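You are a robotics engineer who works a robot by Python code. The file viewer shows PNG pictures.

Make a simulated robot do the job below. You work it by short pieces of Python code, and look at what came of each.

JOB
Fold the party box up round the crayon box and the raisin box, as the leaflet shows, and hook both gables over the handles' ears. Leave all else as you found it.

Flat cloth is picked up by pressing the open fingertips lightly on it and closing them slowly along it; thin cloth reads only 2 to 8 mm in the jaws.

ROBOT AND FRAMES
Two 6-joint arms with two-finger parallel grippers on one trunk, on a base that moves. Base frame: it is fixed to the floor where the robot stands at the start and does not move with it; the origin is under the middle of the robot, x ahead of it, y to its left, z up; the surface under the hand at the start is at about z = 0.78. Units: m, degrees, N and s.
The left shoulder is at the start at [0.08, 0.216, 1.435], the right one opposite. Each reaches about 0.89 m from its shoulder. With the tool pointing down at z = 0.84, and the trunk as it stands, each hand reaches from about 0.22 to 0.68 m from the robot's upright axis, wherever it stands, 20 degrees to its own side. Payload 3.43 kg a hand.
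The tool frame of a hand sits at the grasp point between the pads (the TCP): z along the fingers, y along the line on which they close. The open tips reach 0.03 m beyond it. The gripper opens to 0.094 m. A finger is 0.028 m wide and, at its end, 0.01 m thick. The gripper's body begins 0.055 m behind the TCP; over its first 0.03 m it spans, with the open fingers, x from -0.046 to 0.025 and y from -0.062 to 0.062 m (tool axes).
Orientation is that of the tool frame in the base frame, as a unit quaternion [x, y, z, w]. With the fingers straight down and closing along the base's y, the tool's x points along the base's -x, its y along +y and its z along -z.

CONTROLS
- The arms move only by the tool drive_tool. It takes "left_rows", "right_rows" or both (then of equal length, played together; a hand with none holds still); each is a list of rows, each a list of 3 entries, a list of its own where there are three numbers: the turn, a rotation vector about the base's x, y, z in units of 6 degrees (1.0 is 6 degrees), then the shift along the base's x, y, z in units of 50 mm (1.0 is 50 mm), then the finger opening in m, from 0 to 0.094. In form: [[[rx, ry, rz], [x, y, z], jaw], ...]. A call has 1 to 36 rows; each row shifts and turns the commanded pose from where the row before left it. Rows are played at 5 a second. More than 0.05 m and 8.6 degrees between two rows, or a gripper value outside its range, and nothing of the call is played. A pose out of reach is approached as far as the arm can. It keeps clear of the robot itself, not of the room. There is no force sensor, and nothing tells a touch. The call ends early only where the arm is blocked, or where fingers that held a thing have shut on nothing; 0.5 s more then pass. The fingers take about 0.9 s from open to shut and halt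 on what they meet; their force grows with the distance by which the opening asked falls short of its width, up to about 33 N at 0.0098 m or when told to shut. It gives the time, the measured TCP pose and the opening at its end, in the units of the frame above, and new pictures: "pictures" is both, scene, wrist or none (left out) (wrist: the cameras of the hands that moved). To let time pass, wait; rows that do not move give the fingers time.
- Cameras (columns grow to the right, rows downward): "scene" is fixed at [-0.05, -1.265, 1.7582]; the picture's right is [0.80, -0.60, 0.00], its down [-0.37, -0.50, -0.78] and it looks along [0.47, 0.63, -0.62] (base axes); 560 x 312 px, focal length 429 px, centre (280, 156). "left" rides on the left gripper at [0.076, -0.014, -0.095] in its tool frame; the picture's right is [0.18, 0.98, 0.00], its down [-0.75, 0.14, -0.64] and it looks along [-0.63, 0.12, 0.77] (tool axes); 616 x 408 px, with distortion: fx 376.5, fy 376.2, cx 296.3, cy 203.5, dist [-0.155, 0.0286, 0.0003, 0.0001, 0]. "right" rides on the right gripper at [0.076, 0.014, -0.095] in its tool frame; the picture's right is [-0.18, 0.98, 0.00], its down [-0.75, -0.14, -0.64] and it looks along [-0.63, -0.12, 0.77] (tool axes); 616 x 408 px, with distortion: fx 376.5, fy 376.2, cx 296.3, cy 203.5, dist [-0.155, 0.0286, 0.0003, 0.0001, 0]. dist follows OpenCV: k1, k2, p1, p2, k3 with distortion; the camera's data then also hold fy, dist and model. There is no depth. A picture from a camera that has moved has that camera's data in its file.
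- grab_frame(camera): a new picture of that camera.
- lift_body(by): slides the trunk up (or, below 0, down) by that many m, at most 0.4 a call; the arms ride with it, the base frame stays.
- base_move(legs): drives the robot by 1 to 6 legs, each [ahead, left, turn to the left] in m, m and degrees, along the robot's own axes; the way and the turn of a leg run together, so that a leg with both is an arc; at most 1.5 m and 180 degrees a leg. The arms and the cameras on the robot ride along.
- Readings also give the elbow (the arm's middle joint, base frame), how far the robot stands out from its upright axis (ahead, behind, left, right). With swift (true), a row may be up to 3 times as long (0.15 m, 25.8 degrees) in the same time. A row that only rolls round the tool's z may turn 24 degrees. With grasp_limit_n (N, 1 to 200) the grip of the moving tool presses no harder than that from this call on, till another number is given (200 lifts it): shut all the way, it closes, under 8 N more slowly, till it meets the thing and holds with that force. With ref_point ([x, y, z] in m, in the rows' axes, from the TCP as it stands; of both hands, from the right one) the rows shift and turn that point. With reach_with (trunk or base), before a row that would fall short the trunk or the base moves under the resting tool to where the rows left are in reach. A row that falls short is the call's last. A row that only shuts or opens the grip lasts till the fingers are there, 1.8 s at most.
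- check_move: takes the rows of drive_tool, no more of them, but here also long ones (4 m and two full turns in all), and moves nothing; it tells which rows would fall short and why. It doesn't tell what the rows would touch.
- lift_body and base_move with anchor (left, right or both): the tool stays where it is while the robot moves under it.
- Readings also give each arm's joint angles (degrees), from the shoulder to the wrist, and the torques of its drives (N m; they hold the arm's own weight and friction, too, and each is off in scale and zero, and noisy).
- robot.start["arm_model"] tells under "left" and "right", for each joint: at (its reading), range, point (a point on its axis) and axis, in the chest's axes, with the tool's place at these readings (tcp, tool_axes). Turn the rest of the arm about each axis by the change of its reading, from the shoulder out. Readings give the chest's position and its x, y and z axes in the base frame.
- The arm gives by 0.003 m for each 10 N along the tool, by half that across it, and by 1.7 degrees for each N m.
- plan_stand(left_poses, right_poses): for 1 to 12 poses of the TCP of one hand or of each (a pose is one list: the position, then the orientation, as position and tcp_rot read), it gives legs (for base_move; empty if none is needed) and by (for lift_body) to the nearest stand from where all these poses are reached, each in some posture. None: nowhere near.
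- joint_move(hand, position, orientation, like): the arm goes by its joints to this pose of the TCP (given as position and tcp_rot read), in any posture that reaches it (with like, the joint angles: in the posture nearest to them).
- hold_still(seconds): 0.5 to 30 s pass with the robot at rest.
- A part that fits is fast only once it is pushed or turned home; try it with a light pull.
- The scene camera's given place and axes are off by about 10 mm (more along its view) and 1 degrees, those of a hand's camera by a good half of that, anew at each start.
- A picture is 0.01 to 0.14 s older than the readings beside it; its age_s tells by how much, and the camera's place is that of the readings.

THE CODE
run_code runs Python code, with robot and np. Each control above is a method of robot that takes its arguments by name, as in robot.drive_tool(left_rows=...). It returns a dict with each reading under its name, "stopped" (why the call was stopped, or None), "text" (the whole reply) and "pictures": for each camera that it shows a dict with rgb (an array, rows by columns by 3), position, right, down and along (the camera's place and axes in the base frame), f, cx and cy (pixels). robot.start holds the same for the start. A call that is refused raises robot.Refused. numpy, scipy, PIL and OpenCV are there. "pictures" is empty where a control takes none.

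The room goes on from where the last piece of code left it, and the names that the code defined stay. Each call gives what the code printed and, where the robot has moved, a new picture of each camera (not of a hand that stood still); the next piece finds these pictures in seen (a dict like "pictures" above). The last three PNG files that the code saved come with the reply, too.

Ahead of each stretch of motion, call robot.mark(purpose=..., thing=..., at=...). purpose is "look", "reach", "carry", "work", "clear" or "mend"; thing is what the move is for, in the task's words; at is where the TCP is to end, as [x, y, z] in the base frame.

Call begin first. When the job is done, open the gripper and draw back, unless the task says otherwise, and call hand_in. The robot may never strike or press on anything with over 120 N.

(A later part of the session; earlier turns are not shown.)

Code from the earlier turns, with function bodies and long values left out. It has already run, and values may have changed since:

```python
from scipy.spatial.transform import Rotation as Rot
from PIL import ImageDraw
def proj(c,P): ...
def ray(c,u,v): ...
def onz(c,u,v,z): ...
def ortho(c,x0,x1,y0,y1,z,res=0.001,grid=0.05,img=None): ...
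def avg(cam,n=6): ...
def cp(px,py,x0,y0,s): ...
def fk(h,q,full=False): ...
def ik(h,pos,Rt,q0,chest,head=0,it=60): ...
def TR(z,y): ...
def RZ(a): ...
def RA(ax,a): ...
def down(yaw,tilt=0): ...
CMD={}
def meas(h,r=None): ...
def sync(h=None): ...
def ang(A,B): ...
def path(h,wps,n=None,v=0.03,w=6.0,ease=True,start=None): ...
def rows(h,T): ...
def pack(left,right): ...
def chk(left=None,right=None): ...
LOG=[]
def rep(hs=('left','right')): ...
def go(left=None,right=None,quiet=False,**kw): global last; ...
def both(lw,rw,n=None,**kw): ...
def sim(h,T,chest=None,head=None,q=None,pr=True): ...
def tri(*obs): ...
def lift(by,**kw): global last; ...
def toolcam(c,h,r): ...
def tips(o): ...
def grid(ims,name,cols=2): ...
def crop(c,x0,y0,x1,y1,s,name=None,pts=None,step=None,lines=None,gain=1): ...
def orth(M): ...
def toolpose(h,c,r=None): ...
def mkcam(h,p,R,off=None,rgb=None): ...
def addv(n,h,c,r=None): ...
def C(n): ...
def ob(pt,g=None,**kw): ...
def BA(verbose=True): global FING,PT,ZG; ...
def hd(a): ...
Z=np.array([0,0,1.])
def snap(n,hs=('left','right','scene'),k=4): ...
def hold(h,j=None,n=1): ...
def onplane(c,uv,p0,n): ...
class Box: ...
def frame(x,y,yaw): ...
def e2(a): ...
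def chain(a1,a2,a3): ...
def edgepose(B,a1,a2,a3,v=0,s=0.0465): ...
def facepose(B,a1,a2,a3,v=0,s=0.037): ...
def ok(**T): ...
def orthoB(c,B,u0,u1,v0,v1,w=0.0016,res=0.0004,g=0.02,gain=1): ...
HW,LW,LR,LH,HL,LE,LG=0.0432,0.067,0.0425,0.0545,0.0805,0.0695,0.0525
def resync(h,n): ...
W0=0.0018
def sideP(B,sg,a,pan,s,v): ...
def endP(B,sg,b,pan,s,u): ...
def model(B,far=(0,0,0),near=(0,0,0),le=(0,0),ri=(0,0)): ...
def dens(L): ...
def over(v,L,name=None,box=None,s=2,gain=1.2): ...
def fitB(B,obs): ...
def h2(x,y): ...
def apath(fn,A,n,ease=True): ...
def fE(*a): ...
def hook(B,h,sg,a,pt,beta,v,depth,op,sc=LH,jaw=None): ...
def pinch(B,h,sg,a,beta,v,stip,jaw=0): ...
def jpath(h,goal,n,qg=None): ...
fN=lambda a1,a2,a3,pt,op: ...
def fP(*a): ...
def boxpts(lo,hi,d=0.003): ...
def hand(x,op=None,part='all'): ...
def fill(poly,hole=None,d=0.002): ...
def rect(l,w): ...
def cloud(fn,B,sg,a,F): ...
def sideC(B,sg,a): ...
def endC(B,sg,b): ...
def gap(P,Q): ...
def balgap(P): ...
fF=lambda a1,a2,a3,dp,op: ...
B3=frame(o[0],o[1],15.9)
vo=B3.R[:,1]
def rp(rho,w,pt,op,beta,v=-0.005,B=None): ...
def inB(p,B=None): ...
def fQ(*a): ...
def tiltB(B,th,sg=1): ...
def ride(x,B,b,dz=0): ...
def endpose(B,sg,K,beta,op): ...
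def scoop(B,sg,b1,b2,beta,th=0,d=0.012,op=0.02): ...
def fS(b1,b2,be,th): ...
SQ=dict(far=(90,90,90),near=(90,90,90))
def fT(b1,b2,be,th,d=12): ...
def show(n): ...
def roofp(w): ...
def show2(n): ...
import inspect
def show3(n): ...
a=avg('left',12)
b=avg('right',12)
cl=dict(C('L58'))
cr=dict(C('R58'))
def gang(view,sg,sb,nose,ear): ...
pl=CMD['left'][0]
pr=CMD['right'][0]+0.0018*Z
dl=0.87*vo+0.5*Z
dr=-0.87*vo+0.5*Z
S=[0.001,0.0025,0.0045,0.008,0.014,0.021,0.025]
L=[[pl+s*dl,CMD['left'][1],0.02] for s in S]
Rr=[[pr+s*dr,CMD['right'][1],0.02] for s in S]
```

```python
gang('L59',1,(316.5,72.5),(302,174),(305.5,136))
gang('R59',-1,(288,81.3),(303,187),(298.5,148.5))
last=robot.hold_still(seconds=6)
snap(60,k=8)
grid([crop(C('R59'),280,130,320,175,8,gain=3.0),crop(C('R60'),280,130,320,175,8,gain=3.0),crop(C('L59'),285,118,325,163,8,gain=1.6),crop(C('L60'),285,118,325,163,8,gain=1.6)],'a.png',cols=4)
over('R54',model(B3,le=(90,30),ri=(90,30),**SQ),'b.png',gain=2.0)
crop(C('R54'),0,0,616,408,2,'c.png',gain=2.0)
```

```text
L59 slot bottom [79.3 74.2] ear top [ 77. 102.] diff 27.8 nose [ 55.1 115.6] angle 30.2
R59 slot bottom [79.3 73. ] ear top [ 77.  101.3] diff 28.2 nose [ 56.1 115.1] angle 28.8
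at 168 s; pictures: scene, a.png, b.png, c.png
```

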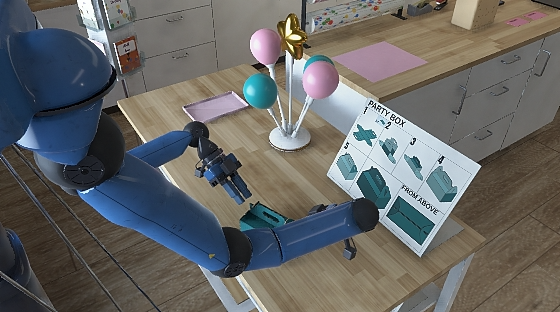

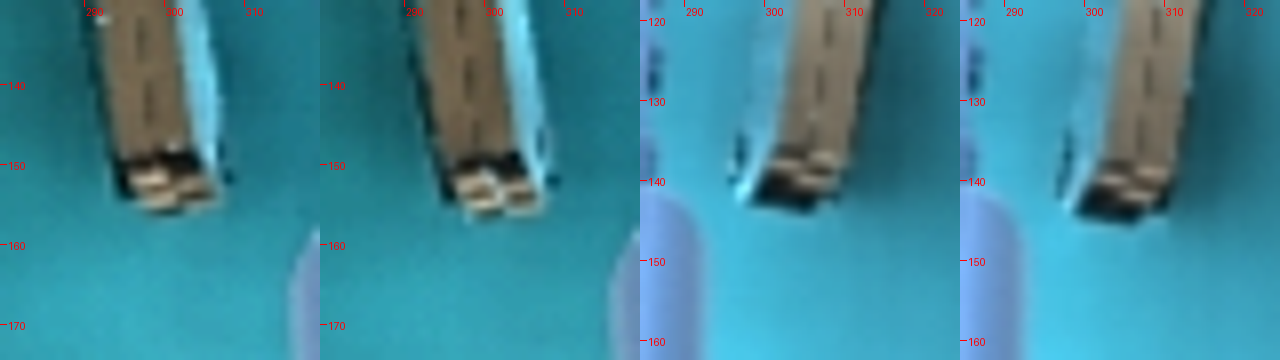

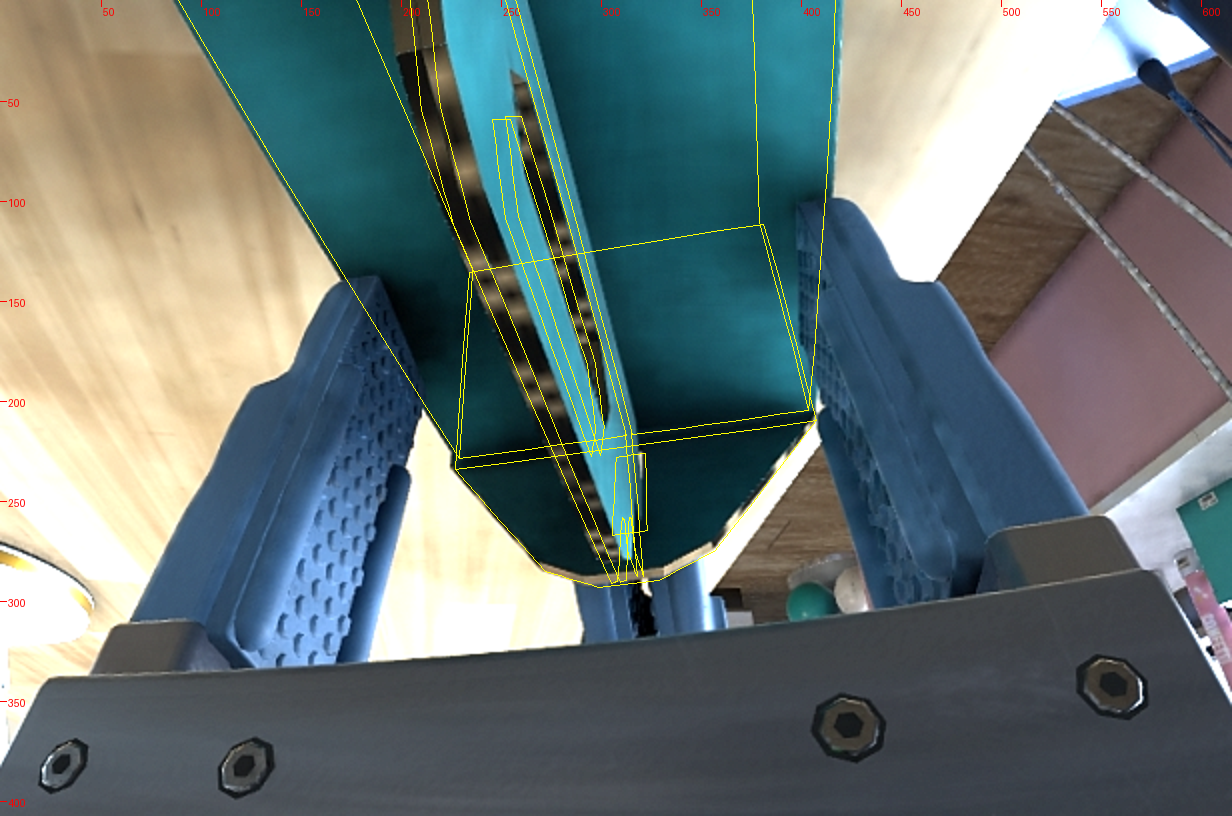

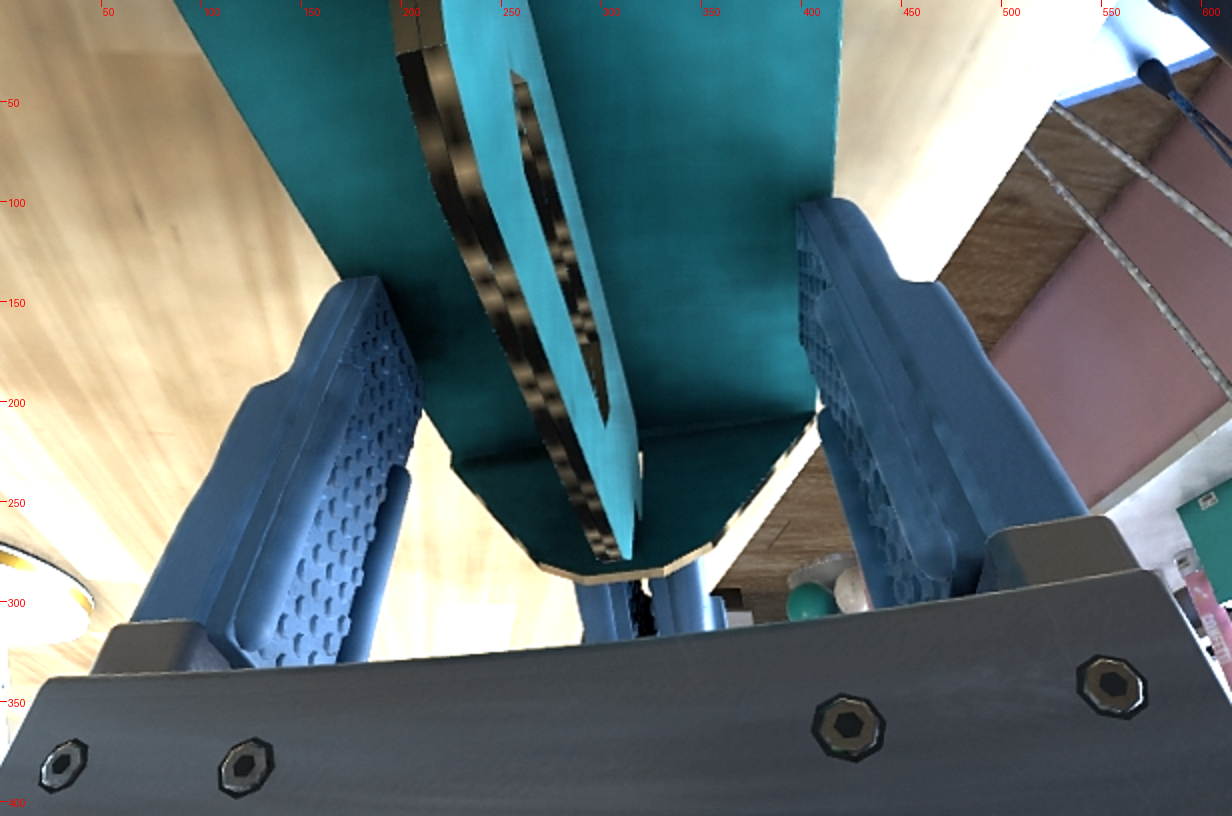

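```python
ims=[]
for n in range(46,58):
    im=crop(C('L%d'%n),300,65,340,115,7,gain=1.5); ImageDraw.Draw(im).text((200,20),'L%d'%n,fill='black'); ims.append(im)
grid(ims,'a.png',cols=4)
for r in LOG[-18:]:
    print(r['t'],'L',np.round(inB(np.array(r['left_position'])),1) if 'left_position' in r else None, r['left_joint torques'],'R',np.round(inB(np.array(r['right_position'])),1) if 'right_position' in r else None, r['right_joint torques'])
print([k for k in LOG[-1].keys()])
grid([crop(C('R%d'%n),230,50,370,230,4,gain=2.8) for n in (50,51,52)],'b.png',cols=3)
```

```text
125.4 L [ -1.1 114.  120. ] [-0.19, 8.71, 0.14, 7.43, 0.72, 0.57, 0.05] R [  0.6 -10.   98.5] [-1.69, 8.34, 0.0, 4.06, -0.34, 0.09, -0.11]
127.0 L [  0.7  99.7 119.4] [-0.32, 8.68, 0.31, 7.54, 0.79, 0.42, 0.02] R [  1.6 -10.6  96.3] [-2.16, 6.25, 0.02, 3.47, -0.33, -0.15, -0.02]
128.6 L [ -0.4  90.7 112.8] [0.44, 8.38, 0.23, 7.72, 0.76, 0.44, 0.0] R [  1.5 -10.6  96.2] [-1.76, 6.57, 0.11, 3.23, -0.18, -0.23, -0.08]
130.6 L [ -0.9 100.5 129.3] [0.38, 9.03, 0.26, 7.56, 0.88, 0.42, -0.02] R [  1.7  -9.2 102.4] [-1.63, 11.59, 0.0, 6.63, 0.13, -0.09, -0.03]
131.6 L [ -0.4 100.4 129.8] [0.25, 8.65, 0.11, 7.81, 0.79, 0.5, -0.01] R [  1.   -9.3 102.7] [-1.43, 11.79, -0.11, 6.84, 0.19, -0.1, -0.03]
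134.1 L [  2.8  92.9 116. ] [-0.39, 9.16, -0.04, 7.41, 0.75, 0.5, 0.05] R [  -1.5 -221.1  105.4] [-2.0, 16.85, -0.07, 6.84, 0.45, -0.39, 0.01]
135.2 L [  0.7  90.6 115.9] [0.12, 7.97, 0.18, 7.53, 0.67, 0.36, 0.0] R [  -1.3 -220.7  105.4] [-1.46, 17.01, 0.04, 6.54, 0.54, -0.45, -0.03]
137.5 L [  0.6 107.6 113.3] [0.46, 8.5, 0.18, 8.0, 1.07, 0.54, 0.01] R [   1.8 -229.3   45.8] [-1.79, 16.93, -0.03, 5.82, 0.46, -0.4, -0.11]
142.4 L [  0.8  91.4 114.6] [0.71, 6.29, 0.11, 5.43, -0.14, 0.13, 0.04] R [   0.1 -118.9  120.2] [-1.88, 14.56, 0.09, 6.64, 0.81, -0.45, 0.0]
143.4 L [  0.3  90.4 114.5] [0.64, 5.26, 0.45, 5.15, -0.29, 0.01, 0.04] R [  -0.6 -113.   120.4] [-1.83, 13.86, -0.1, 6.64, 0.76, -0.35, -0.02]
145.7 L [ -0.7  91.5 110.7] [0.6, 6.02, 0.33, 4.87, -0.02, 0.09, -0.04] R [ -0.5 -98.9 118.2] [-2.52, 14.2, -0.09, 6.37, 0.92, -0.33, 0.0]
147.2 L [ -0.6  91.5 110.2] [0.03, 6.21, 0.09, 5.07, -0.16, 0.14, 0.05] R [ -0.8 -90.4 112. ] [-2.2, 13.07, -0.02, 6.64, 0.79, -0.42, 0.01]
149.3 L [  0.2  91.9 115.6] [0.26, 9.36, 0.14, 8.29, 0.99, 0.54, 0.02] R [   0.7 -100.9  128.5] [-1.5, 14.47, -0.02, 6.41, 0.75, -0.43, -0.02]
152.9 L [ -0.2  91.4 114.5] [-0.14, 10.02, 0.08, 9.12, 1.63, 0.75, 0.0] R [ -0.8  20.7 102.5] [-2.46, 9.94, 0.04, 5.19, 0.19, 0.07, -0.08]
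157.4 L [  0.9  91.2 115.4] [0.39, 9.01, 0.41, 8.1, 1.01, 0.55, 0.05] R [  0.8 -94.2 115.3] [-1.41, 14.42, -0.28, 6.21, 0.67, -0.3, -0.11]
158.9 L [  0.8  91.4 115.4] [0.21, 9.73, 0.06, 8.33, 1.1, 0.63, 0.04] R [  0.7 -93.  114.5] [-1.81, 13.86, 0.07, 6.39, 0.86, -0.44, -0.03]
160.2 L [  0.2  92.5 114.6] [0.36, 7.79, 0.07, 7.62, 0.76, 0.46, 0.01] R [  0.3 -92.6 112.6] [-1.79, 13.6, -0.08, 6.5, 0.7, -0.33, -0.04]
162.0 L [  1.6 113.2 126.5] [0.07, 8.38, -0.04, 7.52, 0.77, 0.45, 0.04] R [  -0.2 -114.   126.6] [-1.22, 14.83, 0.0, 6.41, 0.69, -0.39, -0.07]
['stopped', 'text', 't', 'left_position', 'left_tcp_rot', 'left_opening', 'left_joint angles', 'left_joint torques', 'left_elbow', 'right_position', 'right_tcp_rot', 'right_opening', 'right_joint angles', 'right_joint torques', 'right_elbow', "left joints allow a turn about the tool's z of", "right joints allow a turn about the tool's z of", 'trunk travel left (down, up)', 'robot x, y, heading', 'stands out', 'chest position', 'chest axes', 'pictures']
at 168 s; pictures: a.png, b.png
```

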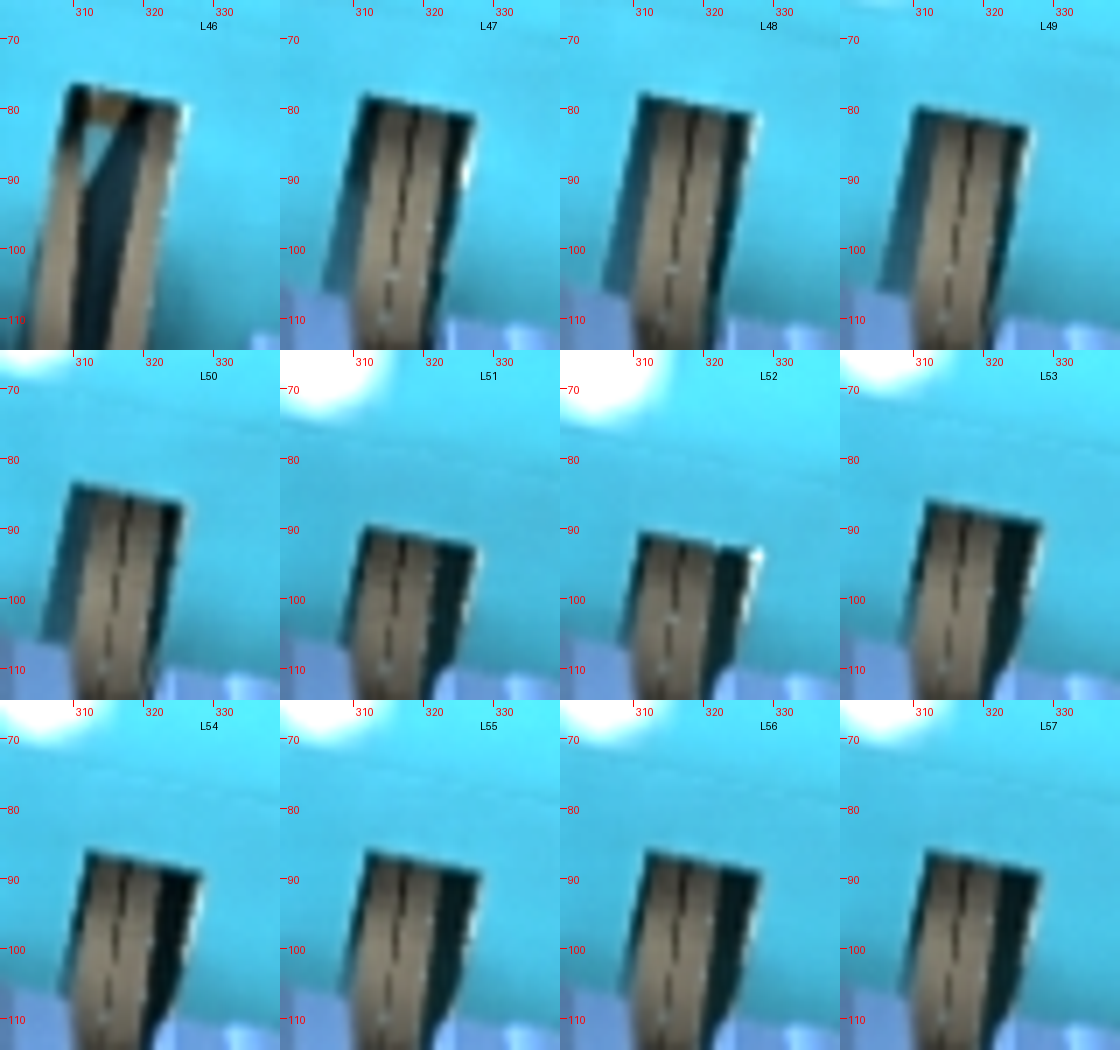

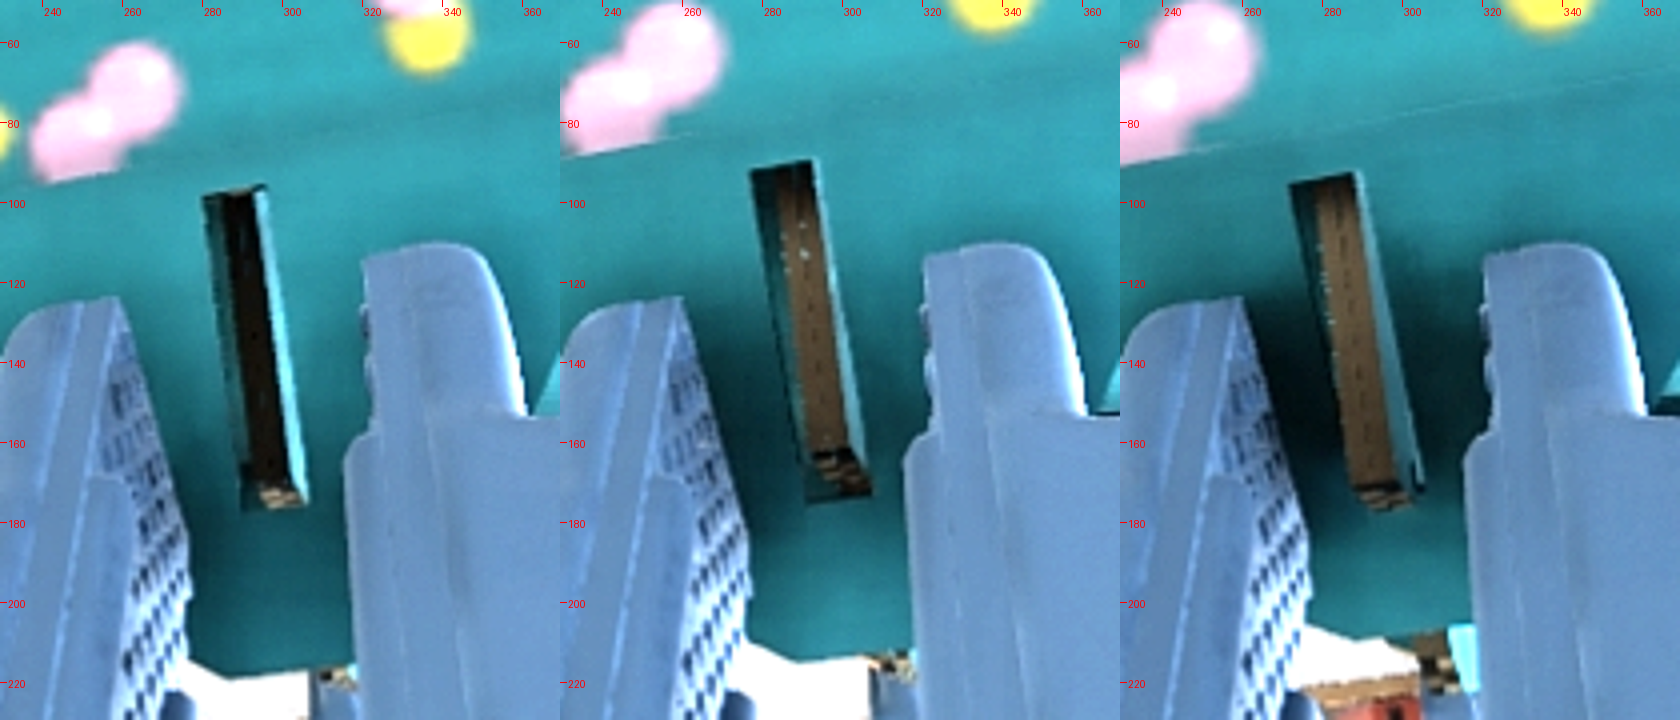

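```python
KL=B3.P(-0.04,0.15,0.175); KR=B3.P(-0.04,-0.15,0.175)
EL=endpose(B3,1,KL,30,0.094); ER=endpose(B3,-1,KR,25,0.094)
L=path('left',[EL],n=6); Rr=path('right',[ER],n=6)
ok(left=L,right=Rr)
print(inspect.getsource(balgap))
for h,T in (('left',L),('right',Rr)):
    for x in T: print(h, inB(x[0]+x[1]@[-0.014,0,0.03]), inB(x[0]+x[1]@[0.014,0,0.03]), round(x[2],3))
try: print(balgap(L))
except Exception as e: print(e, [balgap(x) for x in L])
```

```text
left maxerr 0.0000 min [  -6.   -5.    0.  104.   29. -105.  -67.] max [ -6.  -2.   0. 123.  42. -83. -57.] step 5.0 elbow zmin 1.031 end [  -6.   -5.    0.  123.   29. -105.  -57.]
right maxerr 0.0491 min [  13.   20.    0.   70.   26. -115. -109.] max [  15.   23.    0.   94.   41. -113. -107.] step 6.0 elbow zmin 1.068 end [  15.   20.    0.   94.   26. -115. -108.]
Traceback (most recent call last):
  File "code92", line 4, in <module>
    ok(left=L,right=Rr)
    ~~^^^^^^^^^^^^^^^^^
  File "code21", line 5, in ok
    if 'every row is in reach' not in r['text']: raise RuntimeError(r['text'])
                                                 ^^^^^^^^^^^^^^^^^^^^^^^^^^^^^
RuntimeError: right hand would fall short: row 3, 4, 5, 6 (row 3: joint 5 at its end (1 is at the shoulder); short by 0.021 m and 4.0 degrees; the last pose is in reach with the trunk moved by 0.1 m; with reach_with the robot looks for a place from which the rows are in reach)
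at 168 s; pictures: scene
```

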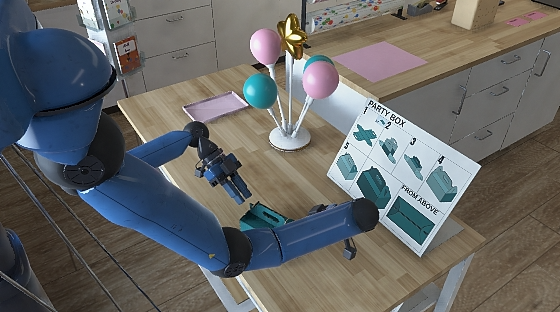

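```python
def back(sg,K,beta,tip):
    R=Rot.from_rotvec(-np.radians(tip)*vo).as_matrix()@endpose(B3,sg,K,beta,0.094)[1]
    return [K-R@np.array([-0.014,0,0.03]),R,0.094]
EL=back(1,B3.P(-0.01,0.16,0.17),42,10); ER=back(-1,B3.P(0.0,-0.16,0.17),42,18)
L=path('left',[EL],n=6); Rr=path('right',[ER],n=6)
ok(left=L,right=Rr)
for h,T in (('left',L),('right',Rr)):
    for x in T: print(h, inB(x[0]+x[1]@[-0.014,0,0.03]), inB(x[0]+x[1]@[0.014,0,0.03]), round(x[2],3), 'wrist',(x[0]-0.25*x[1][:,2]).round(3))
```

```text
left maxerr 0.0000 min [ -5.  -9.   0. 103.  39. -91. -73.] max [  3.  -3.   0. 120.  44. -82. -69.] step 4.0 elbow zmin 1.030 end [  3.  -9.   0. 120.  39. -91. -73.]
right maxerr 0.0000 min [  14.   23.    0.   68.   43. -112. -121.] max [  22.   24.    0.   79.   46. -111. -111.] step 3.0 elbow zmin 1.075 end [  22.   23.    0.   79.   46. -112. -121.]
left [ -1.2  91.4 123.3] [ -0.8 110.4 102.7] 0.029 wrist [ 0.34  -0.301  1.083]
left [ -3.  105.1 132.6] [ -2.  124.5 112.4] 0.042 wrist [ 0.329 -0.293  1.096]
left [ -5.1 121.  143.4] [ -3.4 140.8 123.7] 0.057 wrist [ 0.317 -0.284  1.111]
left [ -7.1 136.9 154.2] [ -4.8 157.1 135. ] 0.072 wrist [ 0.305 -0.275  1.125]
left [ -8.8 150.6 163.6] [ -5.9 171.2 144.8] 0.085 wrist [ 0.295 -0.267  1.137]
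left [-10. 160. 170.] [ -6.7 180.8 151.5] 0.094 wrist [ 0.288 -0.262  1.146]
right [ -0.  -92.5 121.1] [   0.7 -111.9  100.8] 0.029 wrist [ 0.505 -0.889  1.084]
right [  -0.1 -106.   130.8] [   1.7 -125.6  110.9] 0.042 wrist [ 0.498 -0.903  1.096]
right [  -0.1 -121.6  142.1] [   2.9 -141.6  122.7] 0.057 wrist [ 0.489 -0.918  1.11 ]
right [  -0.1 -137.3  153.4] [   4.1 -157.6  134.6] 0.072 wrist [ 0.48  -0.933  1.122]
right [  -0.  -150.8  163.2] [   5.1 -171.4  145. ] 0.085 wrist [ 0.473 -0.946  1.132]
right [   0. -160.  170.] [   5.8 -180.8  152.2] 0.094 wrist [ 0.468 -0.955  1.139]
at 168 s; pictures: scene
```

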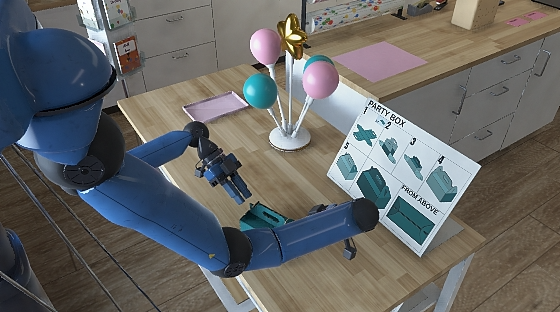

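```python
robot.mark(purpose='clear',thing='party box',at=list(map(float,EL[0])))
go(left=L,right=Rr)
snap(61,k=8)
grid([crop(C('R61'),130,0,430,220,2,gain=2.4),crop(C('L61'),180,0,480,220,2,gain=1.3)],'a.png')
crop(C('S61'),100,0,500,312,3,'b.png')
s0=robot.start['pictures']['scene']
crop(s0,100,0,500,312,3,'c.png')
```

```text
t 169.6 chest [-0.0686, -0.5214, 1.3945]
left p [ 0.3645 -0.4148  0.9624] err mm [-0.1 -0.6 -0.3] rot [-0.26  0.08  0.09] open 0.094 q [3.0, -8.6, 0.0, 120.0, 38.8, -90.7, -73.2] tq [-0.26, 6.04, 0.28, 7.53, 0.62, 0.46, 0.04]
right p [ 0.4755 -0.7774  0.9626] err mm [-1.4  0.9  0.3] rot [-0.03 -0.05 -0.02] open 0.0939 q [22.3, 22.9, 0.0, 79.7, 46.3, -112.3, -120.4] tq [-1.62, 15.02, -0.03, 6.51, 0.81, -0.15, 0.0]
at 170 s; pictures: scene, right, left, a.png, b.png, c.png
```

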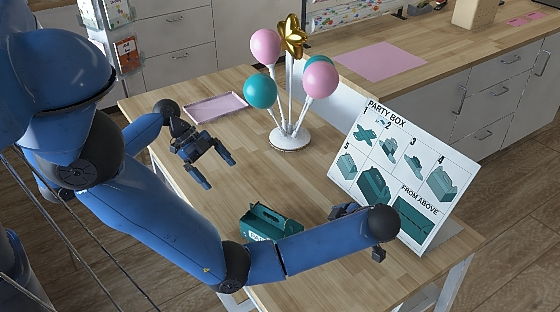

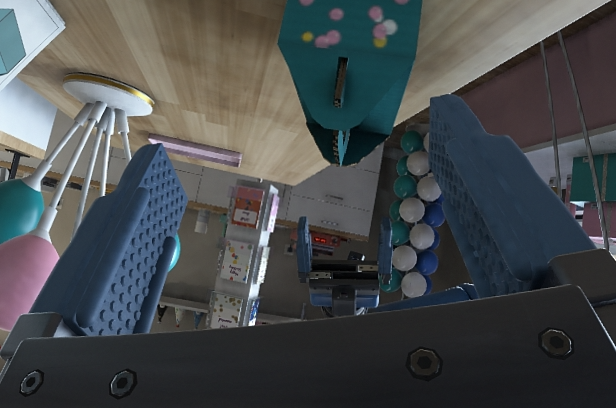

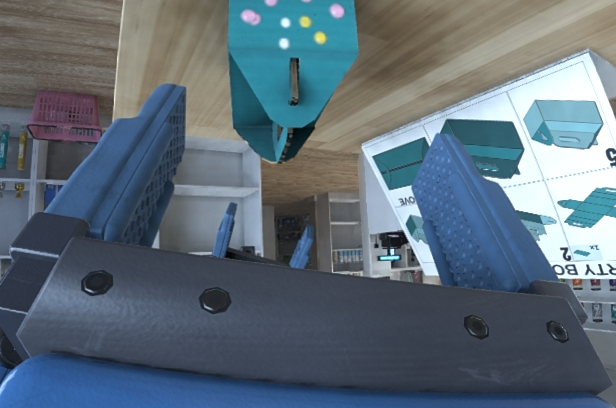

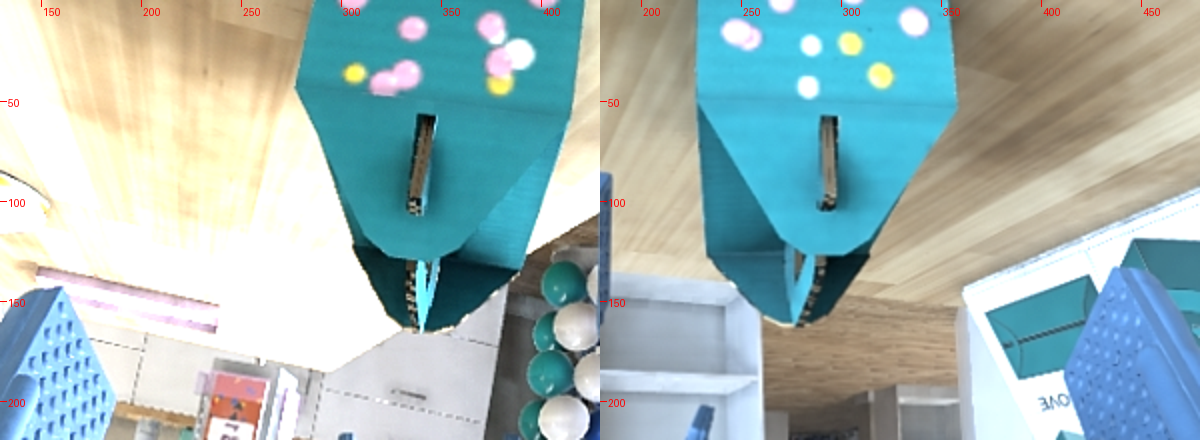

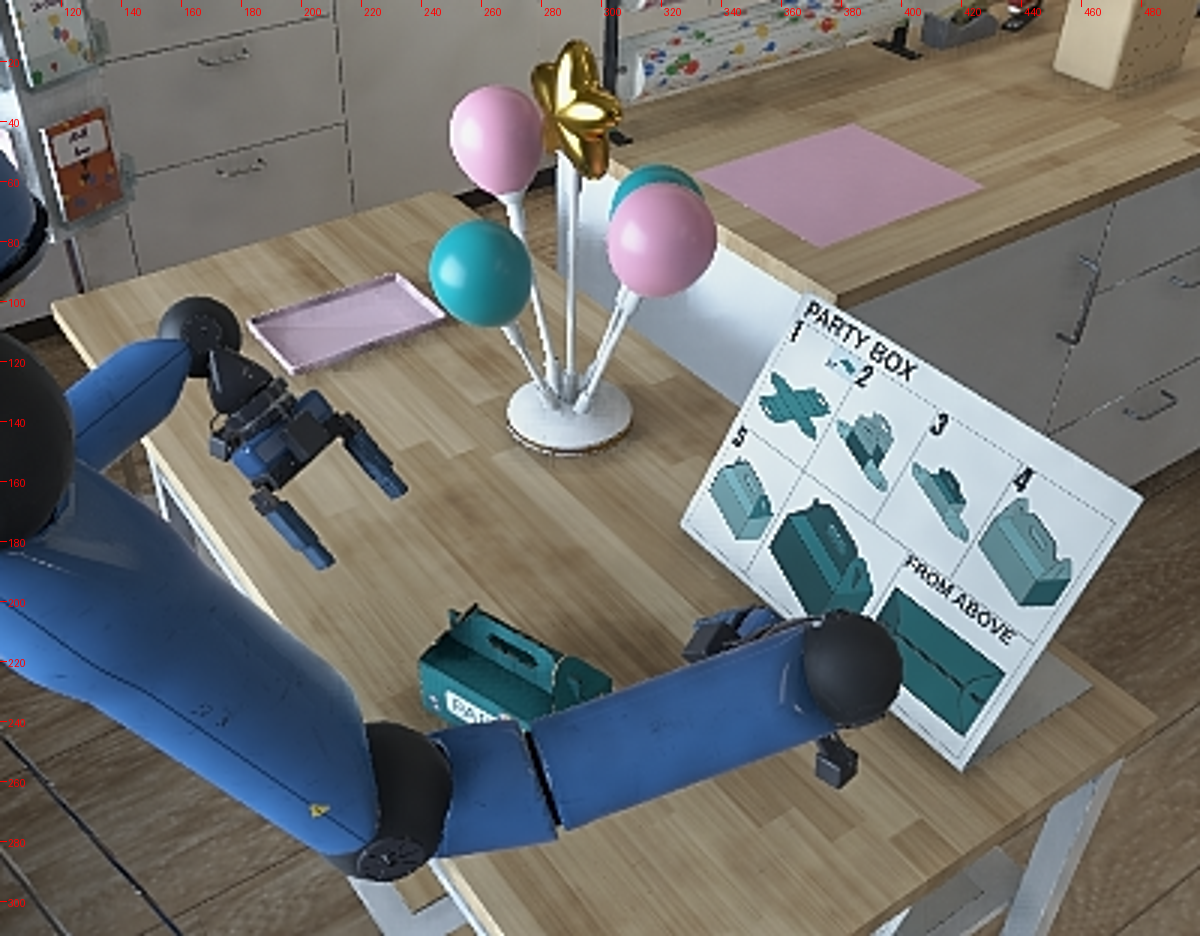

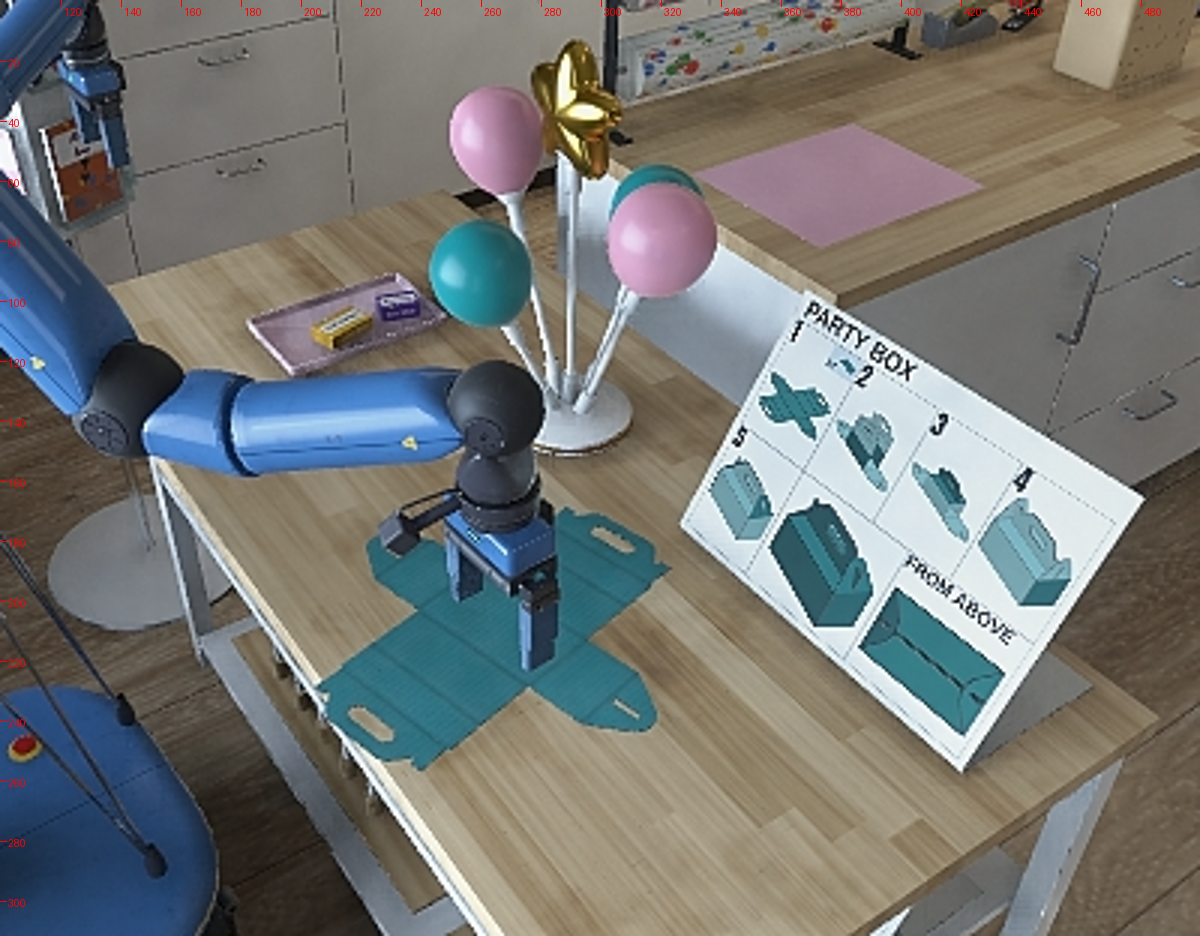

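Request:
hand_in()

```text
Handed in.
```

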